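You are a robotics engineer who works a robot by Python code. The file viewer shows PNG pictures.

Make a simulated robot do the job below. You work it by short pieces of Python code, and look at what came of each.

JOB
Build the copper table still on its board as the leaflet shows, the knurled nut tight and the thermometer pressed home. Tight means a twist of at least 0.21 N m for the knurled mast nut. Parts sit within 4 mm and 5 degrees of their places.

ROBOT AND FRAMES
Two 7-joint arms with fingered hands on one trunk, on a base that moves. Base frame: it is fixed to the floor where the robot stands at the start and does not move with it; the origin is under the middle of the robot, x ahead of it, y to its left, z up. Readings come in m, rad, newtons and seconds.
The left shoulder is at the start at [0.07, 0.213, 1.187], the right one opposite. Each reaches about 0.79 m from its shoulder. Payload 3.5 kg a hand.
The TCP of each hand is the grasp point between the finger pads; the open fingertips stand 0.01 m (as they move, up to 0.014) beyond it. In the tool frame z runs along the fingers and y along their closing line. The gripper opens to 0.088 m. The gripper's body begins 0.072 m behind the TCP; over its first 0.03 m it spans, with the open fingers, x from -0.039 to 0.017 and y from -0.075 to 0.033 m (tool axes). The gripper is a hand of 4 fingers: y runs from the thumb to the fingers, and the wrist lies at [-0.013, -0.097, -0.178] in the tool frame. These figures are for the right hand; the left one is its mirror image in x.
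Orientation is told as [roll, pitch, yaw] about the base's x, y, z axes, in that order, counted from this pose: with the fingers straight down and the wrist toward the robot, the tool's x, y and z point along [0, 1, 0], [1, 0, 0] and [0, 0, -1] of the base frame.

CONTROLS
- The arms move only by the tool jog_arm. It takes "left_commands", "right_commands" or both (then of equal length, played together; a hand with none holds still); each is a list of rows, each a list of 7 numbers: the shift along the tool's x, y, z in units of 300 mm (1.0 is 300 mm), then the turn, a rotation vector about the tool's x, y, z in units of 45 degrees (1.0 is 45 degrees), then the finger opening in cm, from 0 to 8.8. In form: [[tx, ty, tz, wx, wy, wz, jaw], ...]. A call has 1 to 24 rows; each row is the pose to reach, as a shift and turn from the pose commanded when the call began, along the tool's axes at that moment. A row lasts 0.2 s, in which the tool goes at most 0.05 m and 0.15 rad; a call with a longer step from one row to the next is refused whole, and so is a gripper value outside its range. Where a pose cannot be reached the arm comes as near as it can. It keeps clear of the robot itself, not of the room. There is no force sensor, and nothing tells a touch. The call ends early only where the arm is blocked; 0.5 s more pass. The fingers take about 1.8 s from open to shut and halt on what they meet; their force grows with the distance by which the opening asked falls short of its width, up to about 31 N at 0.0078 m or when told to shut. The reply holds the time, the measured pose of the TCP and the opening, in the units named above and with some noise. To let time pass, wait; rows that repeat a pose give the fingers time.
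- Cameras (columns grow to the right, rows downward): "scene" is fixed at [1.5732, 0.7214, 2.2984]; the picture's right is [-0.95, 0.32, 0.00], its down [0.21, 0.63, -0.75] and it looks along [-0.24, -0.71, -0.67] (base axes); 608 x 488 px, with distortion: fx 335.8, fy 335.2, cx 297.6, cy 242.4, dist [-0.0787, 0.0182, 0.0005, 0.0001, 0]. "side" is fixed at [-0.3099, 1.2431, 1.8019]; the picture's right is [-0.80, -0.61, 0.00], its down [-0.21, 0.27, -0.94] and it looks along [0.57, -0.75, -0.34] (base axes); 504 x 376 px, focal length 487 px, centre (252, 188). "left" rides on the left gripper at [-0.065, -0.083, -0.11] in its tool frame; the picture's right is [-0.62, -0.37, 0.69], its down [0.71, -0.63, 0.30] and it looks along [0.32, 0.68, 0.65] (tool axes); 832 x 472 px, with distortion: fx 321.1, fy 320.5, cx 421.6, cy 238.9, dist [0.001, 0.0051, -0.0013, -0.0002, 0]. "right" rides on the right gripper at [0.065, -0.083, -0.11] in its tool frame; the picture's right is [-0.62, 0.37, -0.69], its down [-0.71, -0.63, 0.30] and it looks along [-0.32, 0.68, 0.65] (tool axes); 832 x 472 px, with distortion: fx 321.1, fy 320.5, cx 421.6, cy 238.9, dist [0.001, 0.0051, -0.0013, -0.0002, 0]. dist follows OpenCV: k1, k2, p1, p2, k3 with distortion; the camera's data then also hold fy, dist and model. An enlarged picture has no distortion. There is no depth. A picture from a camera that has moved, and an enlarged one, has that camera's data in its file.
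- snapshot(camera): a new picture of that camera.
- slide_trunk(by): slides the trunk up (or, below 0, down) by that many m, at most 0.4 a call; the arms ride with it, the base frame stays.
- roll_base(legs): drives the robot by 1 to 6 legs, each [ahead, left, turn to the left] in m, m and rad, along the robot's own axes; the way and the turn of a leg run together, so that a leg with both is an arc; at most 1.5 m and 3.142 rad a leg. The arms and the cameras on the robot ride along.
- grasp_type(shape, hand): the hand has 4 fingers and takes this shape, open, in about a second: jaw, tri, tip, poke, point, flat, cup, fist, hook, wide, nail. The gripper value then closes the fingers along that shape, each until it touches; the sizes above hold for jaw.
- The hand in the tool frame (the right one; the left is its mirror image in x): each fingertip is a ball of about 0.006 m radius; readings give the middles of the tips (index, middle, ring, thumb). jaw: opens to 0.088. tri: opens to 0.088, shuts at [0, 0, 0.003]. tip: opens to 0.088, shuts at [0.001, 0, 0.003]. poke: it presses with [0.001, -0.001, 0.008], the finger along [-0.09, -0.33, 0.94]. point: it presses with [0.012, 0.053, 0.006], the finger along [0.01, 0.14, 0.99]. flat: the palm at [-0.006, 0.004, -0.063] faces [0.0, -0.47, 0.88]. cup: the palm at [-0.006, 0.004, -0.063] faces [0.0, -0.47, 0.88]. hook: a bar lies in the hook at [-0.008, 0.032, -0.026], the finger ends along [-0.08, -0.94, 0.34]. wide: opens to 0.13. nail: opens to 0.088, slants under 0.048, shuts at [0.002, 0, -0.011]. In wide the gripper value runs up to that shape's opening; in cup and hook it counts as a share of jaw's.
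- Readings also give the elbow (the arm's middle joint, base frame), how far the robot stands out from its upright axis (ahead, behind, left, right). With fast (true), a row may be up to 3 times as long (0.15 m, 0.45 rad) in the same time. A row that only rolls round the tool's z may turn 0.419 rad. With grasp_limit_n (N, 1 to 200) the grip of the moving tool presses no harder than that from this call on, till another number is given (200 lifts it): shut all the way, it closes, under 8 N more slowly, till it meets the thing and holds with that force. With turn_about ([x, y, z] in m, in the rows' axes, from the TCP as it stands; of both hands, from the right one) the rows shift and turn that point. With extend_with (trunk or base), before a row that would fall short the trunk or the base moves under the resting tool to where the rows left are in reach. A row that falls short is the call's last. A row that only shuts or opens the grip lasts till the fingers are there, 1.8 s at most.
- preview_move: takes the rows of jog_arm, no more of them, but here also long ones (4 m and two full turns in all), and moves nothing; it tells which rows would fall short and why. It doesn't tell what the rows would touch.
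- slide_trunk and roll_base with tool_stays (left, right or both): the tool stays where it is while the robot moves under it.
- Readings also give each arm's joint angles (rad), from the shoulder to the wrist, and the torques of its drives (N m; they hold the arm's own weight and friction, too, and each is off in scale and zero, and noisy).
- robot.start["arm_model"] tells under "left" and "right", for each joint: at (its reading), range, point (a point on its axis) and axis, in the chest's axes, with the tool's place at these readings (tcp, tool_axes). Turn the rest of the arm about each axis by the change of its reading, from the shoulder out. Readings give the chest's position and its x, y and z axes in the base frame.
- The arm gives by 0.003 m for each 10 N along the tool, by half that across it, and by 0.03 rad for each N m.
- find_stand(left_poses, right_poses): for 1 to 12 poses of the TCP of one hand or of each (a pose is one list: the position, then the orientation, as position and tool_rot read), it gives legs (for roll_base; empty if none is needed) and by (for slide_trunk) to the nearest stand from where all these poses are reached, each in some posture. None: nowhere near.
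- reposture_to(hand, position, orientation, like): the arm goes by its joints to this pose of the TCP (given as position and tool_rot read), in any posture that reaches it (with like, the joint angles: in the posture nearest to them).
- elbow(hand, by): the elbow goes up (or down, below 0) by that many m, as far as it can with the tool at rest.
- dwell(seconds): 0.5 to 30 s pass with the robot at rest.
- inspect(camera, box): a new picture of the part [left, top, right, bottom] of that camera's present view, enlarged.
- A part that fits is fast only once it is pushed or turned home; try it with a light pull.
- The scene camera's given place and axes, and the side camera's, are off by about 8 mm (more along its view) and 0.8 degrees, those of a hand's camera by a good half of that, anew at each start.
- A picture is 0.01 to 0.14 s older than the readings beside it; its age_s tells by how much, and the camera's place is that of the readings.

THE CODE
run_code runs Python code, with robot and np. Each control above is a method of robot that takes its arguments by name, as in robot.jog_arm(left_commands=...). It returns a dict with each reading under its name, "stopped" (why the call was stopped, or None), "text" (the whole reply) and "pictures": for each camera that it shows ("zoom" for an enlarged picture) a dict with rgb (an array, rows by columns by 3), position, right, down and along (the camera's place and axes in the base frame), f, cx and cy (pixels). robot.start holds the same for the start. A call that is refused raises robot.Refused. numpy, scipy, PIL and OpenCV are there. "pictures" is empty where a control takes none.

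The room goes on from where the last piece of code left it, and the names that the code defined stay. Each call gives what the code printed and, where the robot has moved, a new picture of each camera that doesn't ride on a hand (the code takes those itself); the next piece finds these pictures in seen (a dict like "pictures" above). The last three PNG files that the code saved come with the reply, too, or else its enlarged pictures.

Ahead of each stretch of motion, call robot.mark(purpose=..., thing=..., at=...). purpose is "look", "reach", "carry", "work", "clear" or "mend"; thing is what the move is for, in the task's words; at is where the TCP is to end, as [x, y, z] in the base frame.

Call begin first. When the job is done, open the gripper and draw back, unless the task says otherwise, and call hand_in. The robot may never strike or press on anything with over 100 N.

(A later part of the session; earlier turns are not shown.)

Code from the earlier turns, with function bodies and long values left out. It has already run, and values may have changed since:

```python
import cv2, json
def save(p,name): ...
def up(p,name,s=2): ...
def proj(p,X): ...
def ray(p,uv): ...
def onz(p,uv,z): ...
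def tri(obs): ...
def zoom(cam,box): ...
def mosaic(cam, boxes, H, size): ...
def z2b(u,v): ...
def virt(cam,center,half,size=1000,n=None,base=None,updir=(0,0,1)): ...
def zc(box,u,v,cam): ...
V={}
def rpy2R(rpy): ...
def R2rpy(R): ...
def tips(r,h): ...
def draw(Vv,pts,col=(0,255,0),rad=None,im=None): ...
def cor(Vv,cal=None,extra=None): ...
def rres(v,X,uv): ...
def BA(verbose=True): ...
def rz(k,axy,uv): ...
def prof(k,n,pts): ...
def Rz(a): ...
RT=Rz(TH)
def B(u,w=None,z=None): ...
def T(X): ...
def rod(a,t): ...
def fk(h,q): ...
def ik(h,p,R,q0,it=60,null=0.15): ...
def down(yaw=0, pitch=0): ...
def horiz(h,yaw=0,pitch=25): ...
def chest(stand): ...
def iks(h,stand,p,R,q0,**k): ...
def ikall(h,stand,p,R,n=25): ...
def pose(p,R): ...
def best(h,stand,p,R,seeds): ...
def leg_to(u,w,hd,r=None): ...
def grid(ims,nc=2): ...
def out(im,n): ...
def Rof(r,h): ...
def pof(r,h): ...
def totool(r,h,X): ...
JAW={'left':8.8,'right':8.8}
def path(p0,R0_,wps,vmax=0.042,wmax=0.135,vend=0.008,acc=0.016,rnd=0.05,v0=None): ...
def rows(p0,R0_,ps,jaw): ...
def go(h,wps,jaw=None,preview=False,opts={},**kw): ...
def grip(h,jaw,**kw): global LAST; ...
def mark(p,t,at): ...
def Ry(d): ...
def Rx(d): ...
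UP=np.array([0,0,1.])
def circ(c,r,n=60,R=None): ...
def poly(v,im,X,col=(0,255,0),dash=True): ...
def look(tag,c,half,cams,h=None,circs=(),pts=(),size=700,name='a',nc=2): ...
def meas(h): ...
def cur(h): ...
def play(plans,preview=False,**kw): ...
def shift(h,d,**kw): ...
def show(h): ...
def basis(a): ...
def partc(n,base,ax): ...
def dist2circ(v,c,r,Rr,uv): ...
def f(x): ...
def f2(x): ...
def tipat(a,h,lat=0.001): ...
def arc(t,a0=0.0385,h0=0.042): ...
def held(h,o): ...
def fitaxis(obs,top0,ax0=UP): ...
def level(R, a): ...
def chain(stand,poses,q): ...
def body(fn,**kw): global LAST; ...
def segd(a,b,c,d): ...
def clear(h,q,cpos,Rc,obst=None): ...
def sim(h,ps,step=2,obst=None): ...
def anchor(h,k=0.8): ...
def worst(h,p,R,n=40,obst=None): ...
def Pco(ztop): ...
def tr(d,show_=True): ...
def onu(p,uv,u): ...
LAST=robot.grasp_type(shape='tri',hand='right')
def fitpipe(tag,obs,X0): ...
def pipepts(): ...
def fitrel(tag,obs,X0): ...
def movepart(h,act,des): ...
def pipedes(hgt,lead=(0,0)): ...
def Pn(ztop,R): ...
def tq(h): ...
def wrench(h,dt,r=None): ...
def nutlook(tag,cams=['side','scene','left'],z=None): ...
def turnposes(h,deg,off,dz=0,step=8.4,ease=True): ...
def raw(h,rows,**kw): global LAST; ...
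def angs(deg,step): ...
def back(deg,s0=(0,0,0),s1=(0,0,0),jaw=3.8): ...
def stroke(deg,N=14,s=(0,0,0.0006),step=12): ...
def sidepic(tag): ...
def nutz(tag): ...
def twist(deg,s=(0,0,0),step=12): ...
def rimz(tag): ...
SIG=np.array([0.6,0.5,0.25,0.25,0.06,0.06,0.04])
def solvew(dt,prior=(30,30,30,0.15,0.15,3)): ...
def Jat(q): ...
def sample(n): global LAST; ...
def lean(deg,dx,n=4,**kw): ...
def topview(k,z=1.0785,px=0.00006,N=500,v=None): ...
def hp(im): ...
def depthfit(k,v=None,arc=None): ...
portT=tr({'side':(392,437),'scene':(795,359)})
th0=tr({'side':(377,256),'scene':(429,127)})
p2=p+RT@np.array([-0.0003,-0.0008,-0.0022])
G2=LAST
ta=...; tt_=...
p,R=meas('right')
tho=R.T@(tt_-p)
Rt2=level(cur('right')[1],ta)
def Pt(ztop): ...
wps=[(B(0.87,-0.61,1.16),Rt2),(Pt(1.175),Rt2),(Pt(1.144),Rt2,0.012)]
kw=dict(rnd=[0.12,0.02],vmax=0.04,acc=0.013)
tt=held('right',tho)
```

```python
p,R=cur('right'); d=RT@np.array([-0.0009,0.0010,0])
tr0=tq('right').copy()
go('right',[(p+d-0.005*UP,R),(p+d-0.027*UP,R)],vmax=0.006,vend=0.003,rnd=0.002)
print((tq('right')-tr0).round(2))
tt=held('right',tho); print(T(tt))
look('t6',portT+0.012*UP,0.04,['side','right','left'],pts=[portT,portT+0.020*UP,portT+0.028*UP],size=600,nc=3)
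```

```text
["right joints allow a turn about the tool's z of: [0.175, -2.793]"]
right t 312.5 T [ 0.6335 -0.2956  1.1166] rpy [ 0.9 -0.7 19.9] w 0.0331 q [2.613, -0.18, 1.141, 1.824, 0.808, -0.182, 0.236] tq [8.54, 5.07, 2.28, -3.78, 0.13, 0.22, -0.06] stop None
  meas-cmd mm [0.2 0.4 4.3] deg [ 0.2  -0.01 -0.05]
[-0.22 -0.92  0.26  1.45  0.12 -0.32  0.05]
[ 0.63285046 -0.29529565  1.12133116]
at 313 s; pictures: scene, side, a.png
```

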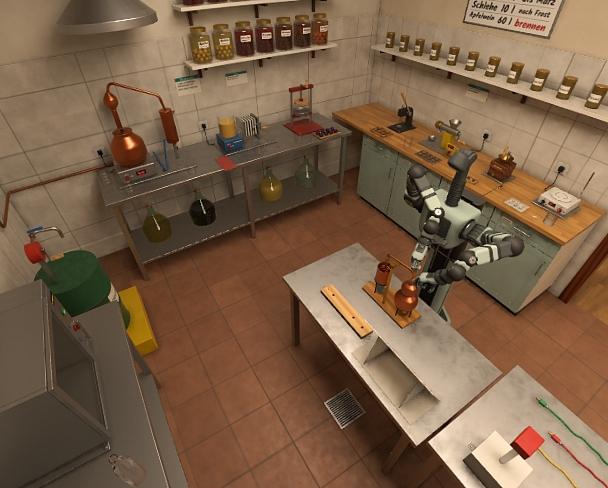

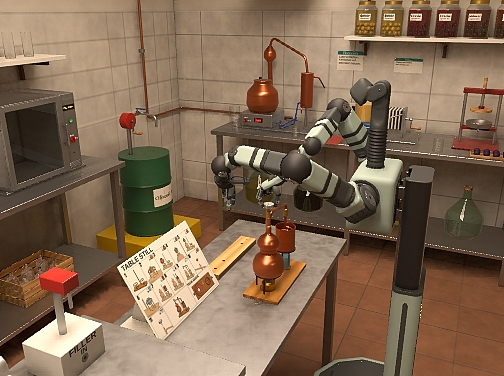

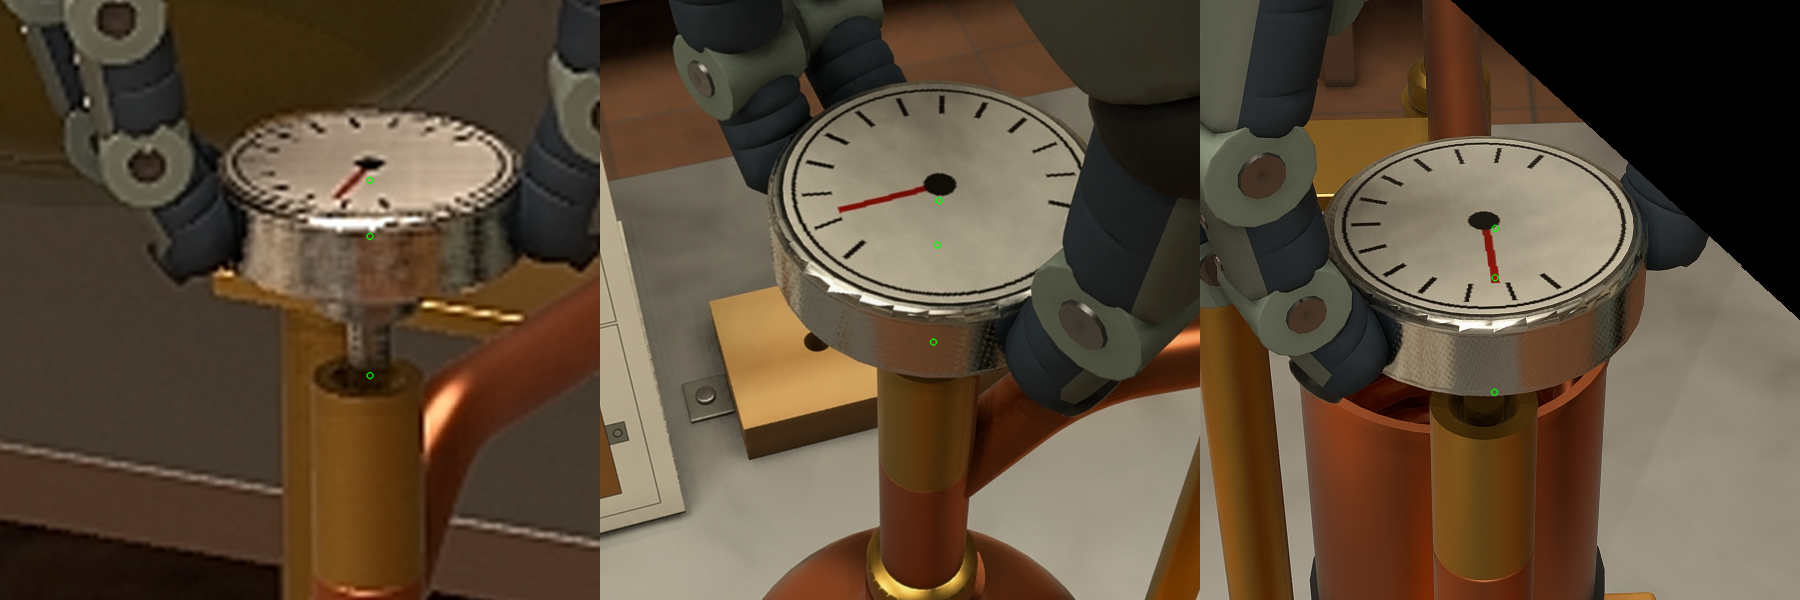

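```python
mark('work','thermometer',Pt(1.1105))
def Fr(dt):
    Jb=wrench('right',0); Jt=np.vstack([RT.T@Jb[:3],RT.T@Jb[3:]])
    A=np.vstack([Jt.T/SIG[:,None],np.diag(1/np.array([50,50,50,0.15,0.15,0.1]))]); w=np.linalg.lstsq(A,np.r_[dt/SIG,np.zeros(6)],rcond=None)[0]; print('F,M',w.round(2)); return w
Fr(tq('right')-tr0)
shift('right',-0.006*UP,vmax=0.003,vend=0.002,opts=dict(grasp_limit_n=20))
Fr(tq('right')-tr0)
tt=held('right',tho); print(T(tt)); print(np.round(np.array(LAST['right_fingertips'])*1000,1).tolist())
look('t7',portT+0.012*UP,0.04,['side','right','left'],pts=[portT,portT+0.020*UP,portT+0.028*UP],size=600,nc=3)
```

```text
F,M [-2.06 -1.49 -1.58  0.12 -0.22 -0.09]
["right joints allow a turn about the tool's z of: [0.175, -2.793]"]
right t 313.3 T [ 0.6344 -0.2956  1.1126] rpy [ 1.  -0.9 19.9] w 0.0321 q [2.606, -0.182, 1.136, 1.827, 0.805, -0.171, 0.239] tq [6.19, 2.99, 0.82, -2.52, 0.1, -0.14, -0.07] stop None
  meas-cmd mm [1.1 0.4 6.3] deg [ 0.41 -0.06 -0.1 ]
F,M [ 0.76 -0.33 -9.43  0.1  -0.14 -0.1 ]
[ 0.63376864 -0.29531276  1.11733168]
[[7.5, 21.8, 2.6], [-7.2, 22.7, 2.9], [-20.5, -3.7, -55.4], [-0.1, -25.1, 2.3]]
at 313 s; pictures: scene, side, a.png
```

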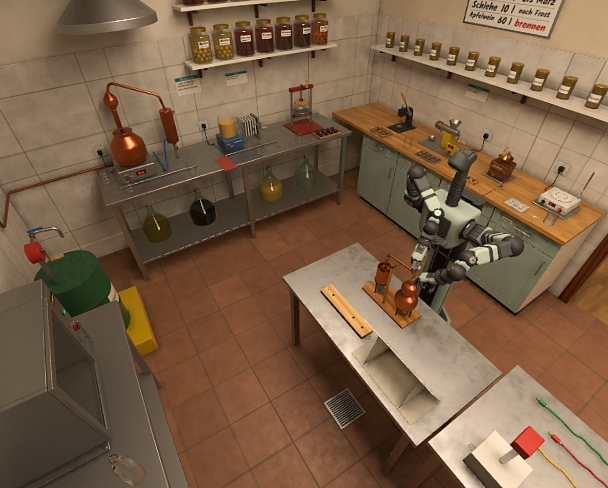

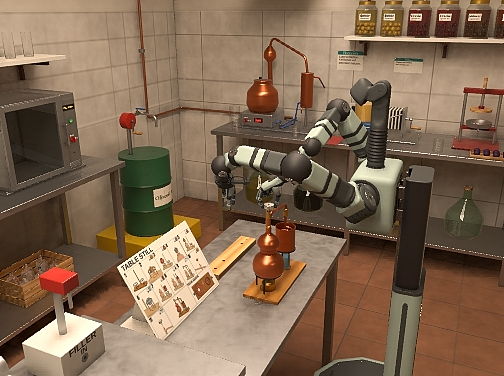

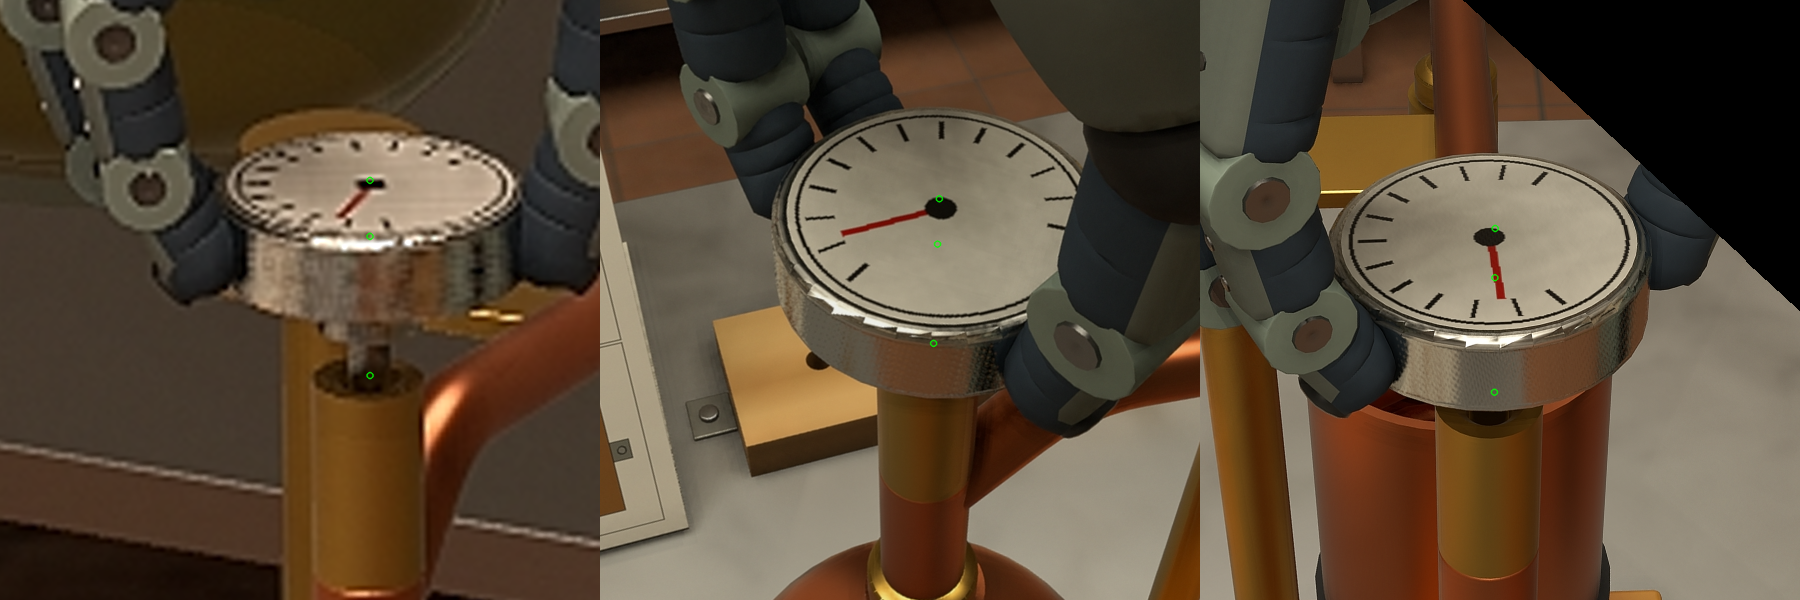

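```python
shift('right',-0.011*UP,vmax=0.003,vend=0.002)
Fr(tq('right')-tr0)
tt=held('right',tho); print(T(tt)); print(np.round(np.array(LAST['right_fingertips'])*1000,1).tolist())
look('t8',portT+0.012*UP,0.04,['side','right','left'],pts=[portT,portT+0.020*UP,portT+0.028*UP],size=600,nc=3)
```

```text
["right joints allow a turn about the tool's z of: [0.0, -2.793]"]
right t 314.3 T [ 0.6334 -0.295   1.1041] rpy [ 1.1 -1.1 19.9] w 0.0321 q [2.592, -0.192, 1.129, 1.833, 0.801, -0.147, 0.25] tq [4.04, 1.11, 0.29, -0.61, -0.06, -0.81, -0.13] stop None
  meas-cmd mm [0.1 1.  8.8] deg [ 0.54 -0.25 -0.05]
F,M [  0.3   -0.5  -15.59   0.11  -0.18  -0.1 ]
[ 0.63276592 -0.29469398  1.10883018]
[[6.4, 21.2, 2.8], [-7.2, 22.7, 2.9], [-20.5, -3.7, -55.4], [-0.1, -25.1, 2.3]]
at 314 s; pictures: scene, side, a.png
```

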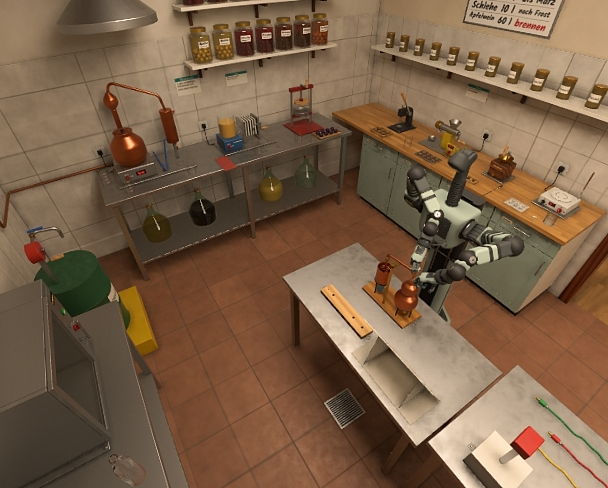

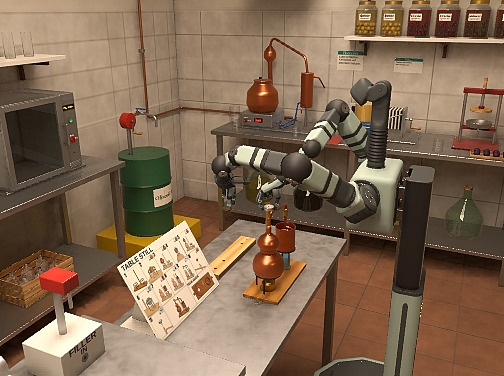

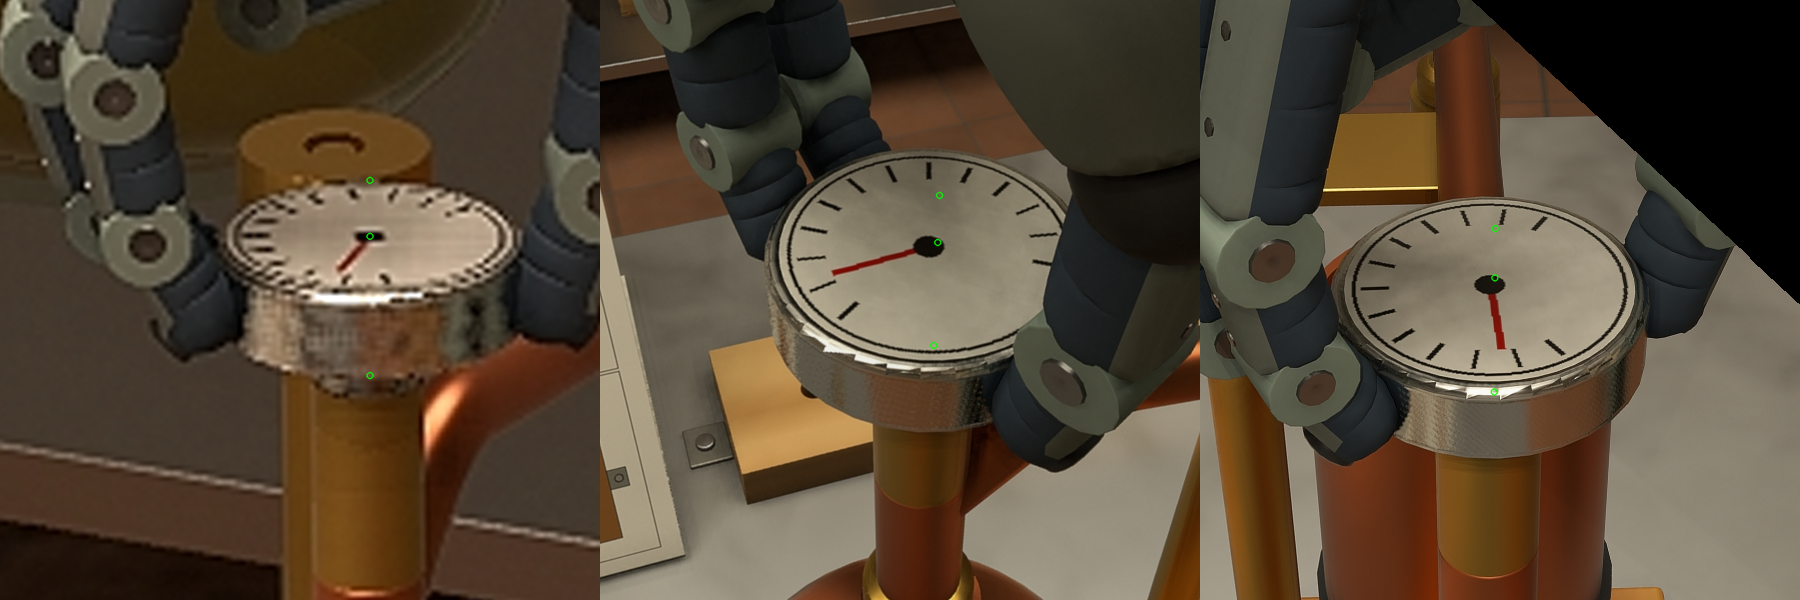

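```python
def dialpos(tag):
    o=[]
    for cam in ['side','left']:
        v=V[tag,cam]; g=cv2.cvtColor(v['rgb'],cv2.COLOR_RGB2GRAY).astype(float)
        c=(369,236) if cam=='side' else (289,285)
        sub=g[c[1]-22:c[1]+10,c[0]-25:c[0]+25]; rg=v['rgb'][c[1]-22:c[1]+10,c[0]-25:c[0]+25].astype(float)
        w=np.clip(110-rg[...,0],0,None); ys,xs=np.mgrid[c[1]-22:c[1]+10,c[0]-25:c[0]+25]
        o+=[(w*xs).sum()/w.sum(),(w*ys).sum()/w.sum()]
    print(tag,np.round(o,1))
dialpos('t8')
shift('right',-0.0035*UP,vmax=0.002,vend=0.002)
Fr(tq('right')-tr0)
look('t9',portT+0.012*UP,0.04,['side','right','left'],pts=[portT,portT+0.020*UP],size=600,nc=3); dialpos('t9')
```

```text
t8 [368.7 236.4 289.2 284.3]
["right joints allow a turn about the tool's z of: [0.0, -2.793]"]
right t 315.0 T [ 0.6343 -0.2948  1.1038] rpy [ 1.3 -1.3 19.8] w 0.0324 q [2.588, -0.195, 1.126, 1.829, 0.799, -0.141, 0.251] tq [2.44, -0.27, -0.16, 0.71, -0.23, -1.24, -0.23] stop None
  meas-cmd mm [ 1.   1.2 12. ] deg [ 0.76 -0.36 -0.21]
F,M [  0.47  -0.08 -20.39   0.07  -0.2   -0.06]
t9 [367.3 238.8 300.1 280.2]
at 315 s; pictures: scene, side, a.png
```

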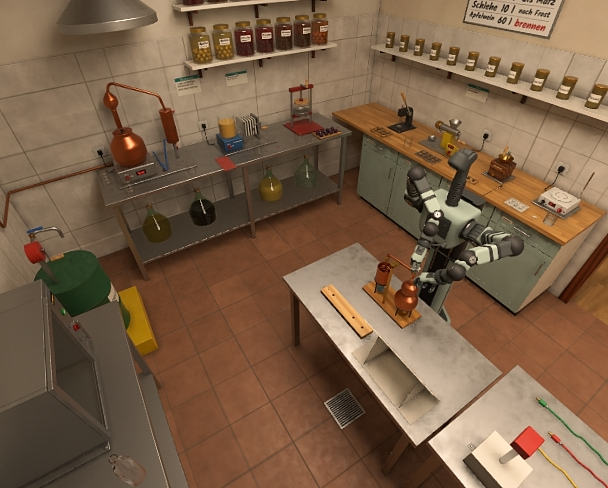

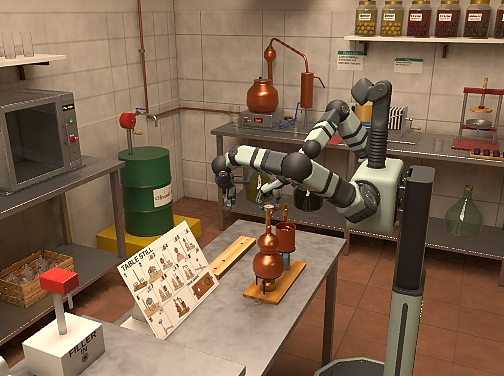

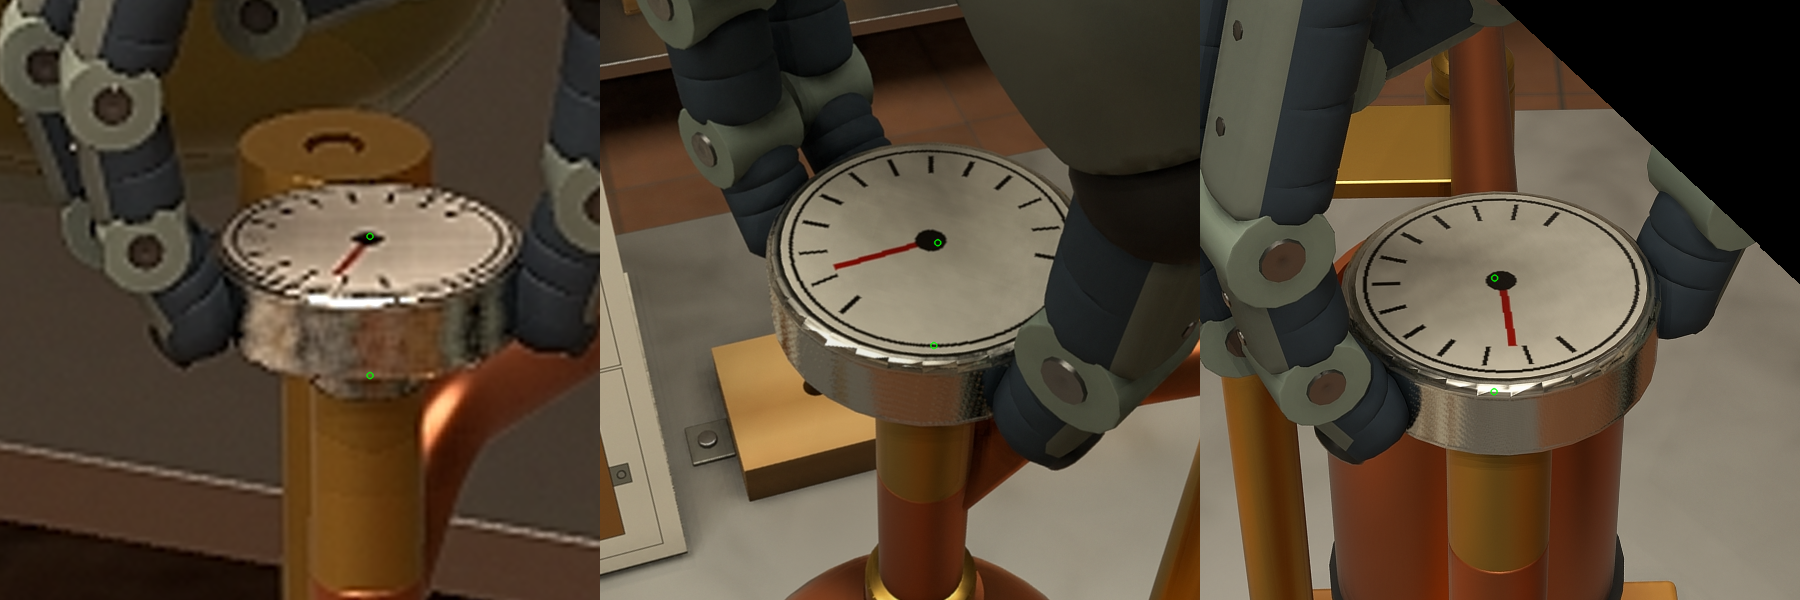

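```python
def sh(a,b,box,m=8):
    x0,y0,x1,y1=box; A=V[a,'side']['rgb'].astype(np.float32); B_=V[b,'side']['rgb'].astype(np.float32)
    r=cv2.matchTemplate(B_[y0-m:min(600,y1+m),x0-m:x1+m],A[y0:y1,x0:x1],cv2.TM_CCOEFF_NORMED); _,mx,_,(x,y)=cv2.minMaxLoc(r)
    f=lambda u,v,w:0.5*(u-w)/(u-2*v+w)
    return round(x-m+f(r[y,x-1],r[y,x],r[y,x+1]),2),round(y-m+f(r[y-1,x],r[y,x],r[y+1,x]),2),round(mx,2)
print('dial',sh('t8','t9',(250,195,490,280)))
print('brass line',sh('t8','t9',(305,560,430,594),6))
print('brass line t6->t8',sh('t6','t8',(305,560,430,594),6))
print('nut',sh('t8','t9',(250,105,420,165)))
look('t10',portT-0.0*UP,0.035,['side','scene'],size=900)
```

```text
dial (np.float32(-1.05), np.float32(1.98), 0.74)
brass line (np.float32(-3.0), np.float32(0.15), 0.96)
brass line t6->t8 (np.float32(-0.8), np.float32(0.14), 0.96)
nut (np.float32(-0.01), np.float32(-0.04), 1.0)
at 315 s; pictures: a.png
```

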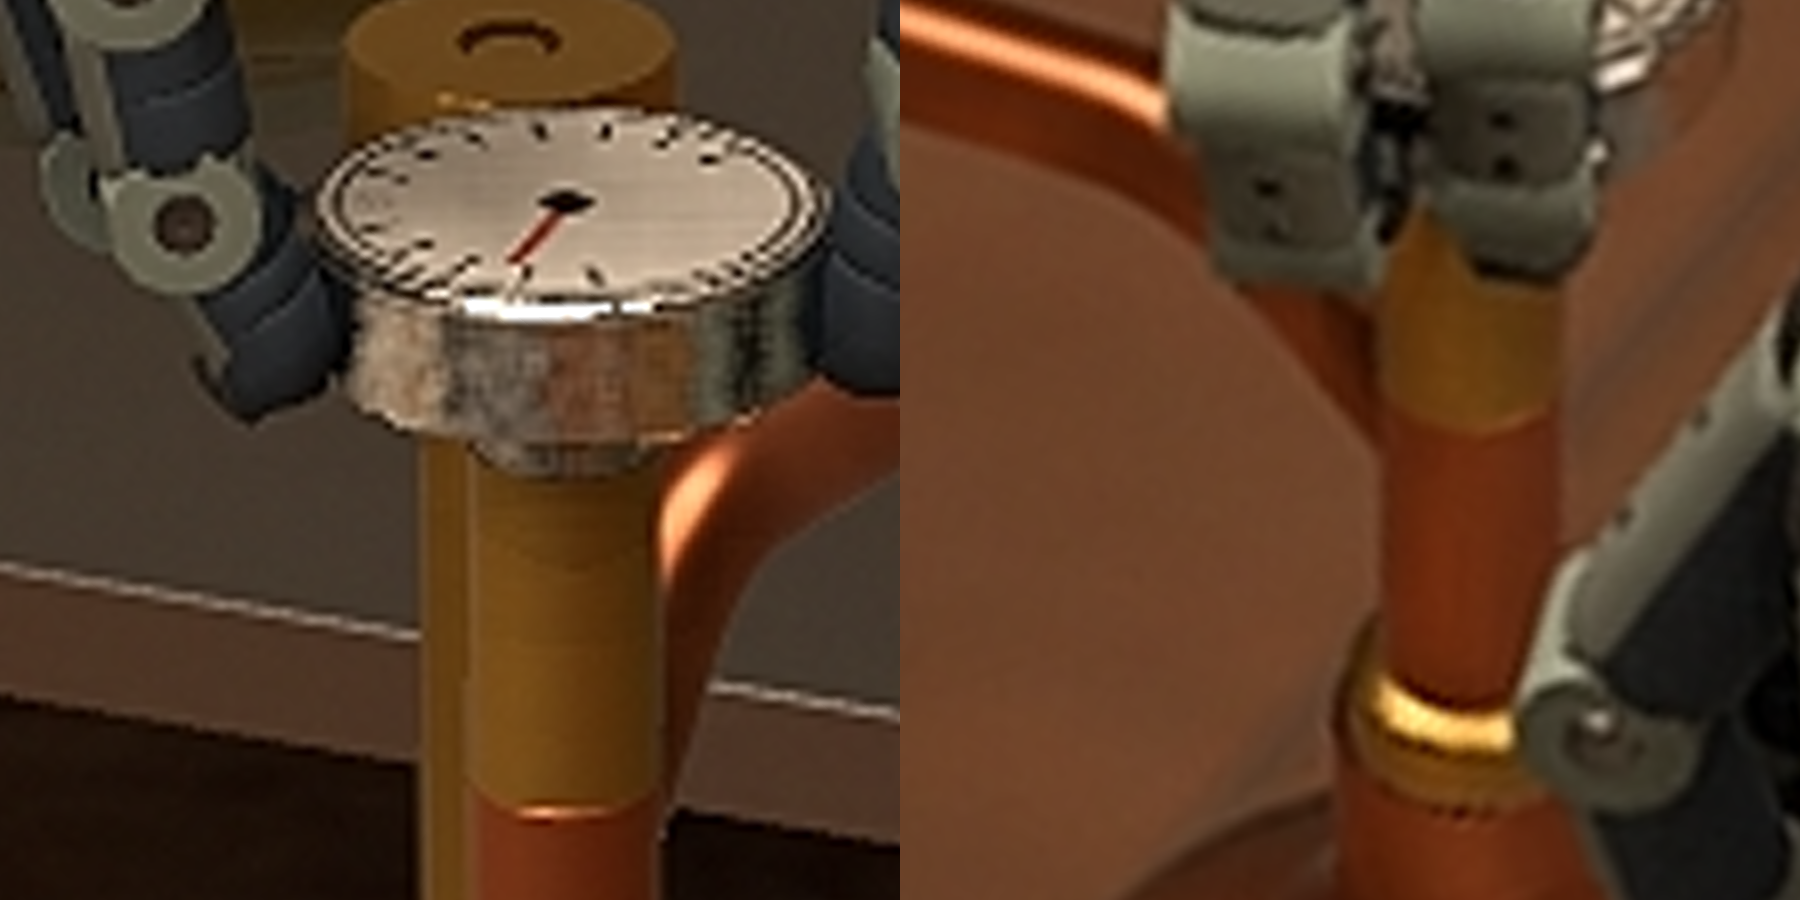

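```python
shift('right',0.0135*UP,vmax=0.005,vend=0.002)
Fr(tq('right')-tr0)
look('t11',portT+0.012*UP,0.04,['side','right','left'],pts=[portT,portT+0.020*UP],size=600,nc=3); dialpos('t11')
print('dial',sh('t9','t11',(250,195,490,280)),'brass',sh('t9','t11',(305,560,430,594),6))
```

```text
["right joints allow a turn about the tool's z of: [0.175, -2.793]"]
right t 316.4 T [ 0.6334 -0.296   1.1074] rpy [ 0.9 -0.7 19.9] w 0.0316 q [2.602, -0.194, 1.136, 1.834, 0.805, -0.161, 0.251] tq [9.48, 5.1, 3.94, -4.18, -0.27, 0.31, 0.02] stop None
  meas-cmd mm [ 0.1 -0.   2.1] deg [ 0.19  0.04 -0.11]
F,M [-5.1  -0.98  2.03  0.14 -0.32 -0.13]
t11 [370.6 234.7 296.1 282.5]
dial (np.float32(3.64), np.float32(-4.57), 0.91) brass (np.float32(1.6), np.float32(-4.11), 0.96)
at 316 s; pictures: scene, side, a.png
```

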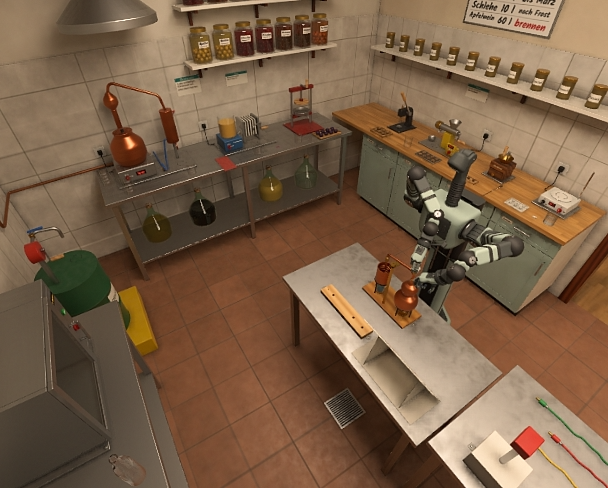

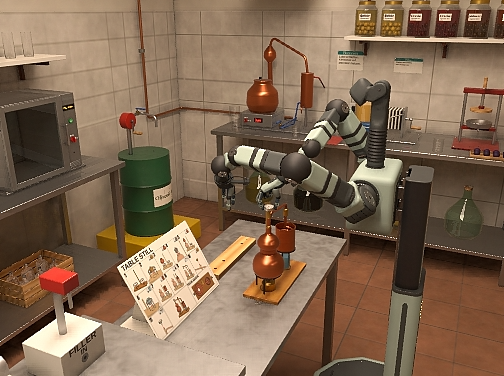

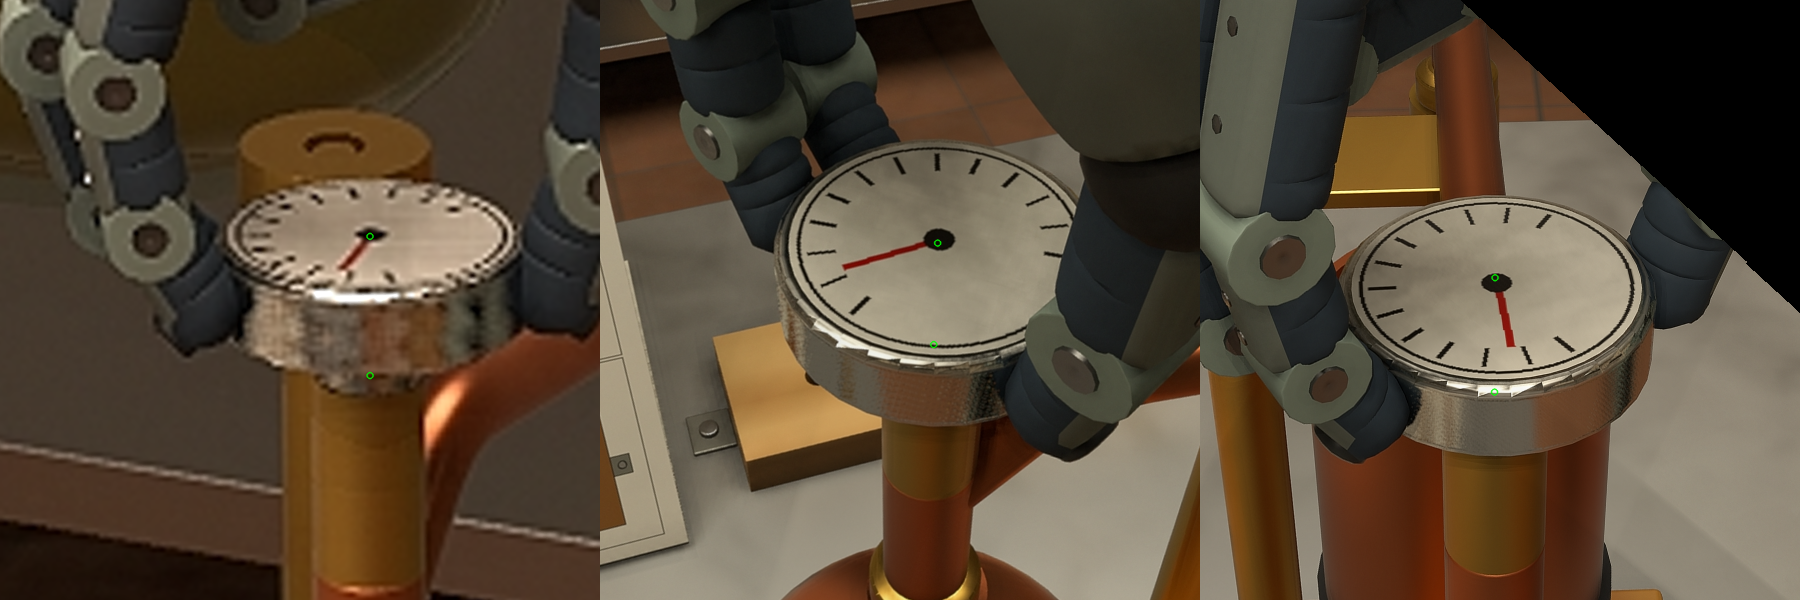

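```python
p,R=cur('right'); pr=B(0.60,-0.66,1.19); pl=B(0.64,-0.02,1.17)
psr=path(p,R,[(p+0.06*UP,R),(pr,down(30))],rnd=0.03)
psl=path(*cur('left'),[(pl,down(-50))],vmax=0.025)
psl=psl+[psl[-1]]*(len(psr)-len(psl))
play({'right':(psr,5.8),'left':(psl,4.2)},preview=True)
mark('clear','thermometer',pr)
grip('right',5.8)
play({'right':(psr,5.8),'left':(psl,4.2)})
look('f0',B(0.645,-0.39,0.94),0.21,['side','scene'],size=950)
look('f1',B(0.645,-0.39,1.06),0.125,['side','scene'],size=900,name='b')
```

```text
12 rows; every row is in reach
left fingertips at the last pose, as now bent (base frame): [[0.647, 0.098, 1.167], [0.656, 0.11, 1.167], [0.638, 0.14, 1.217], [0.608, 0.137, 1.168]]
right fingertips at the last pose, as now bent (base frame): [[0.739, -0.493, 1.188], [0.751, -0.502, 1.188], [0.74, -0.531, 1.246], [0.711, -0.531, 1.189]]
right t 317.9 T [ 0.6326 -0.2949  1.1073] rpy [ 0.9 -0.7 20.1] w 0.0581 q [2.602, -0.192, 1.136, 1.834, 0.803, -0.162, 0.251] tq [9.11, 5.8, 2.77, -4.18, 0.13, 0.46, -0.02] stop None
[[6.4, 34.3, 2.8], [-7.7, 35.5, 3.0], [-20.9, -5.7, -47.2], [-0.3, -36.3, 2.6]]
["left joints allow a turn about the tool's z of: [2.793, -5.585]", "right joints allow a turn about the tool's z of: [0.873, -3.142]"]
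right t 321.3 T [ 0.5997 -0.6599  1.1918] rpy [ 0.   0.2 30. ] w 0.0581 q [2.838, 1.199, 1.173, 2.307, 1.326, -0.459, -0.801] tq [5.3, -9.14, 4.11, -3.77, -0.76, 0.35, -0.1] stop None
left t 321.3 T [ 0.6408 -0.0193  1.1707] rpy [  0.1   0.  -50.1] w 0.0427 q [2.95, 1.08, 0.421, 1.52, 1.14, -0.883, -2.016] tq [10.96, -12.74, 3.58, -1.22, -0.59, -0.05, 0.11] stop None
  meas-cmd mm [-0.3  0.1  1.8] deg [-0.09  0.15 -0.03]
  meas-cmd mm [0.8 0.7 0.7] deg [ 0.04 -0.04 -0.07]
at 321 s; pictures: scene, side, a.png, b.png
```

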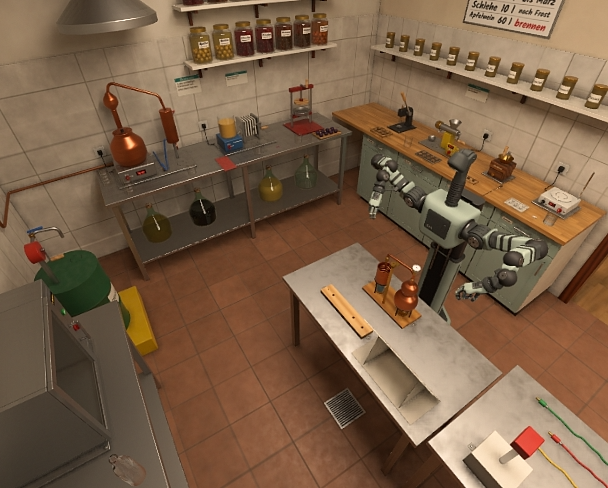

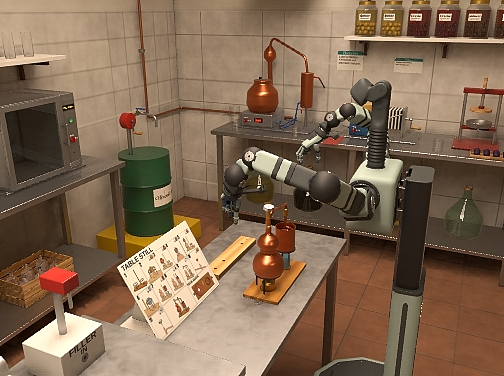

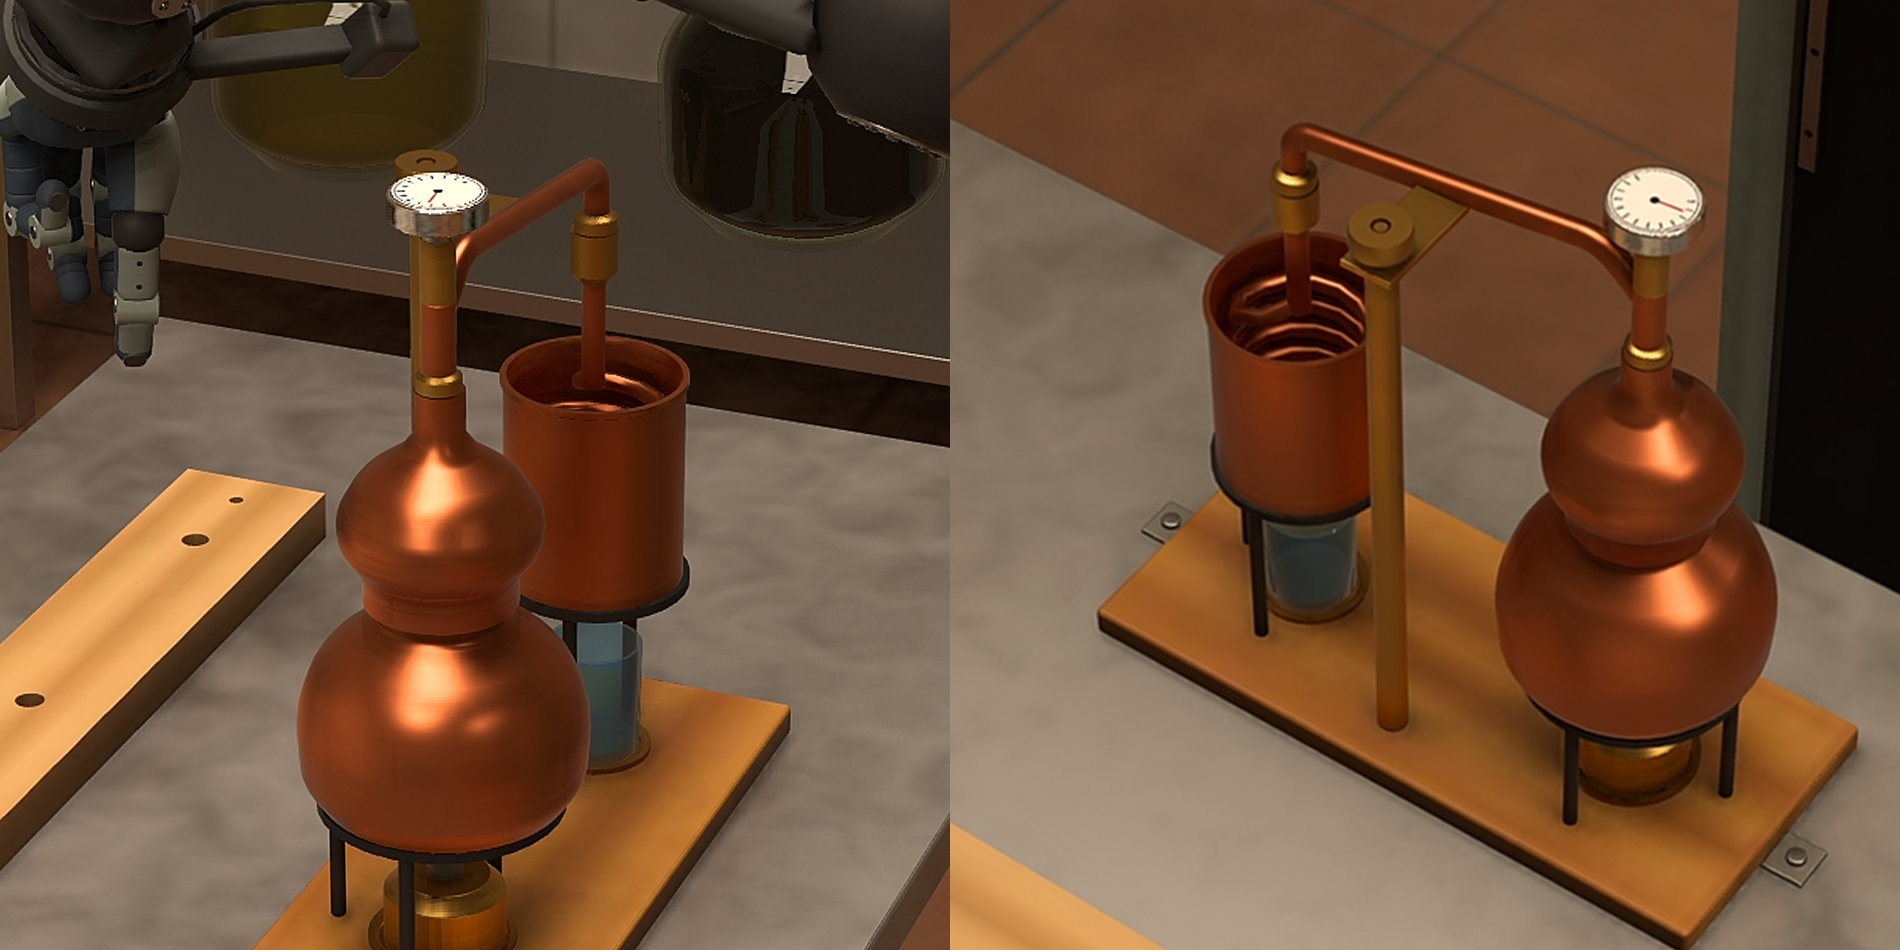

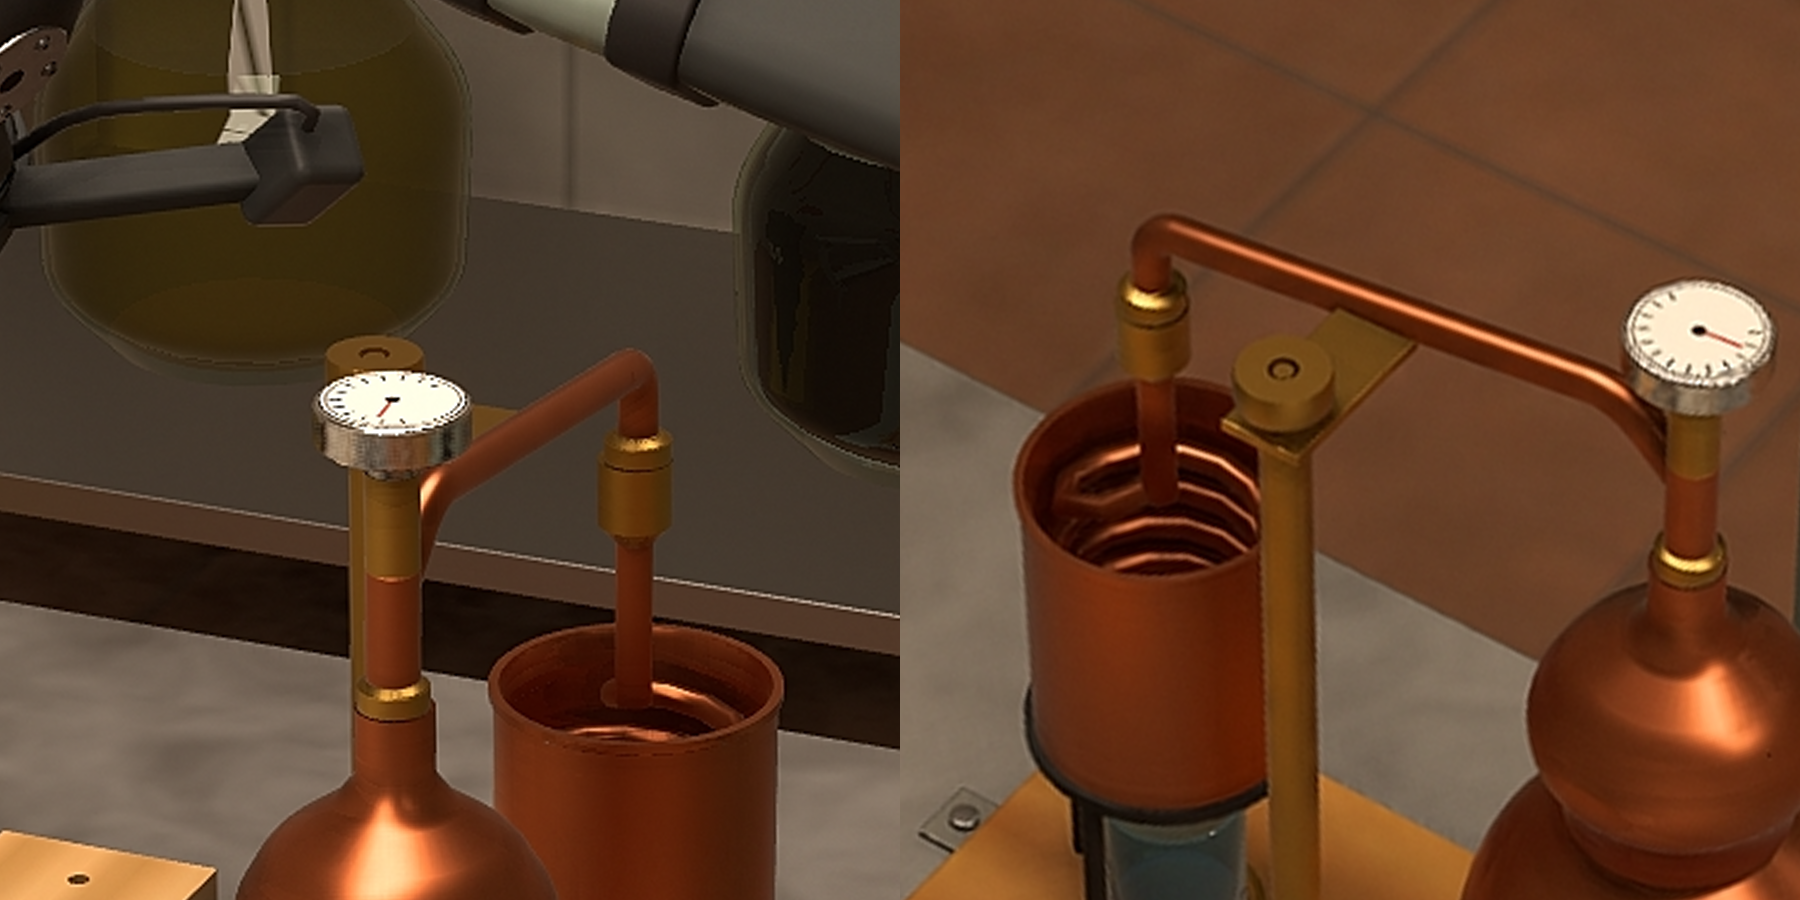

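```python
cv={k:cor(V['f1',k]) for k in ['side','scene']}
dc=tr({'side':(392,400),'scene':(799,330)}); tr({'side':(374,353),'scene':(383,369)})
for k,uv in {'side':(381,418),'scene':(841,346)}.items():
    d=T(onz(cv[k],uv,dc[2])-dc); print(k,'needle off +w, deg',np.degrees(np.arctan2(-d[0],d[1])).round(1))
c1={k:cor(V['t1',k]) for k in ['side','scene','right']}
d=T(onz(c1['right'],(245,300),th0[2])-onz(c1['right'],(330,275),th0[2])); print('on rack',np.degrees(np.arctan2(-d[0],d[1])).round(1))
A_=B(0.6335,-0.297,0.756); B_=B(0.6334,-0.4818,0.756)
ims=[]
for cam in ['side','scene']:
    for c_,n in ((A_,'burner'),(B_,'glass')):
        v=virt(cam,c_+0.03*UP,0.075,size=700); im=v['rgb'].copy()
        for cc in partc(n,c_,UP): poly(cor(v),im,circ(cc[0],cc[1],R=cc[2]))
        ims.append(im)
out(grid(ims,2),'a')
look('f2',dc-0.01*UP,0.04,['scene','left'],size=700,name='b')
```

```text
[ 0.6331 -0.2959  1.1109] [0.3 0.3]
[ 0.6819 -0.3987  1.0786] [0. 0.]
side needle off +w, deg 9.5
scene needle off +w, deg 7.1
on rack 3.3
at 321 s; pictures: a.png, b.png
```

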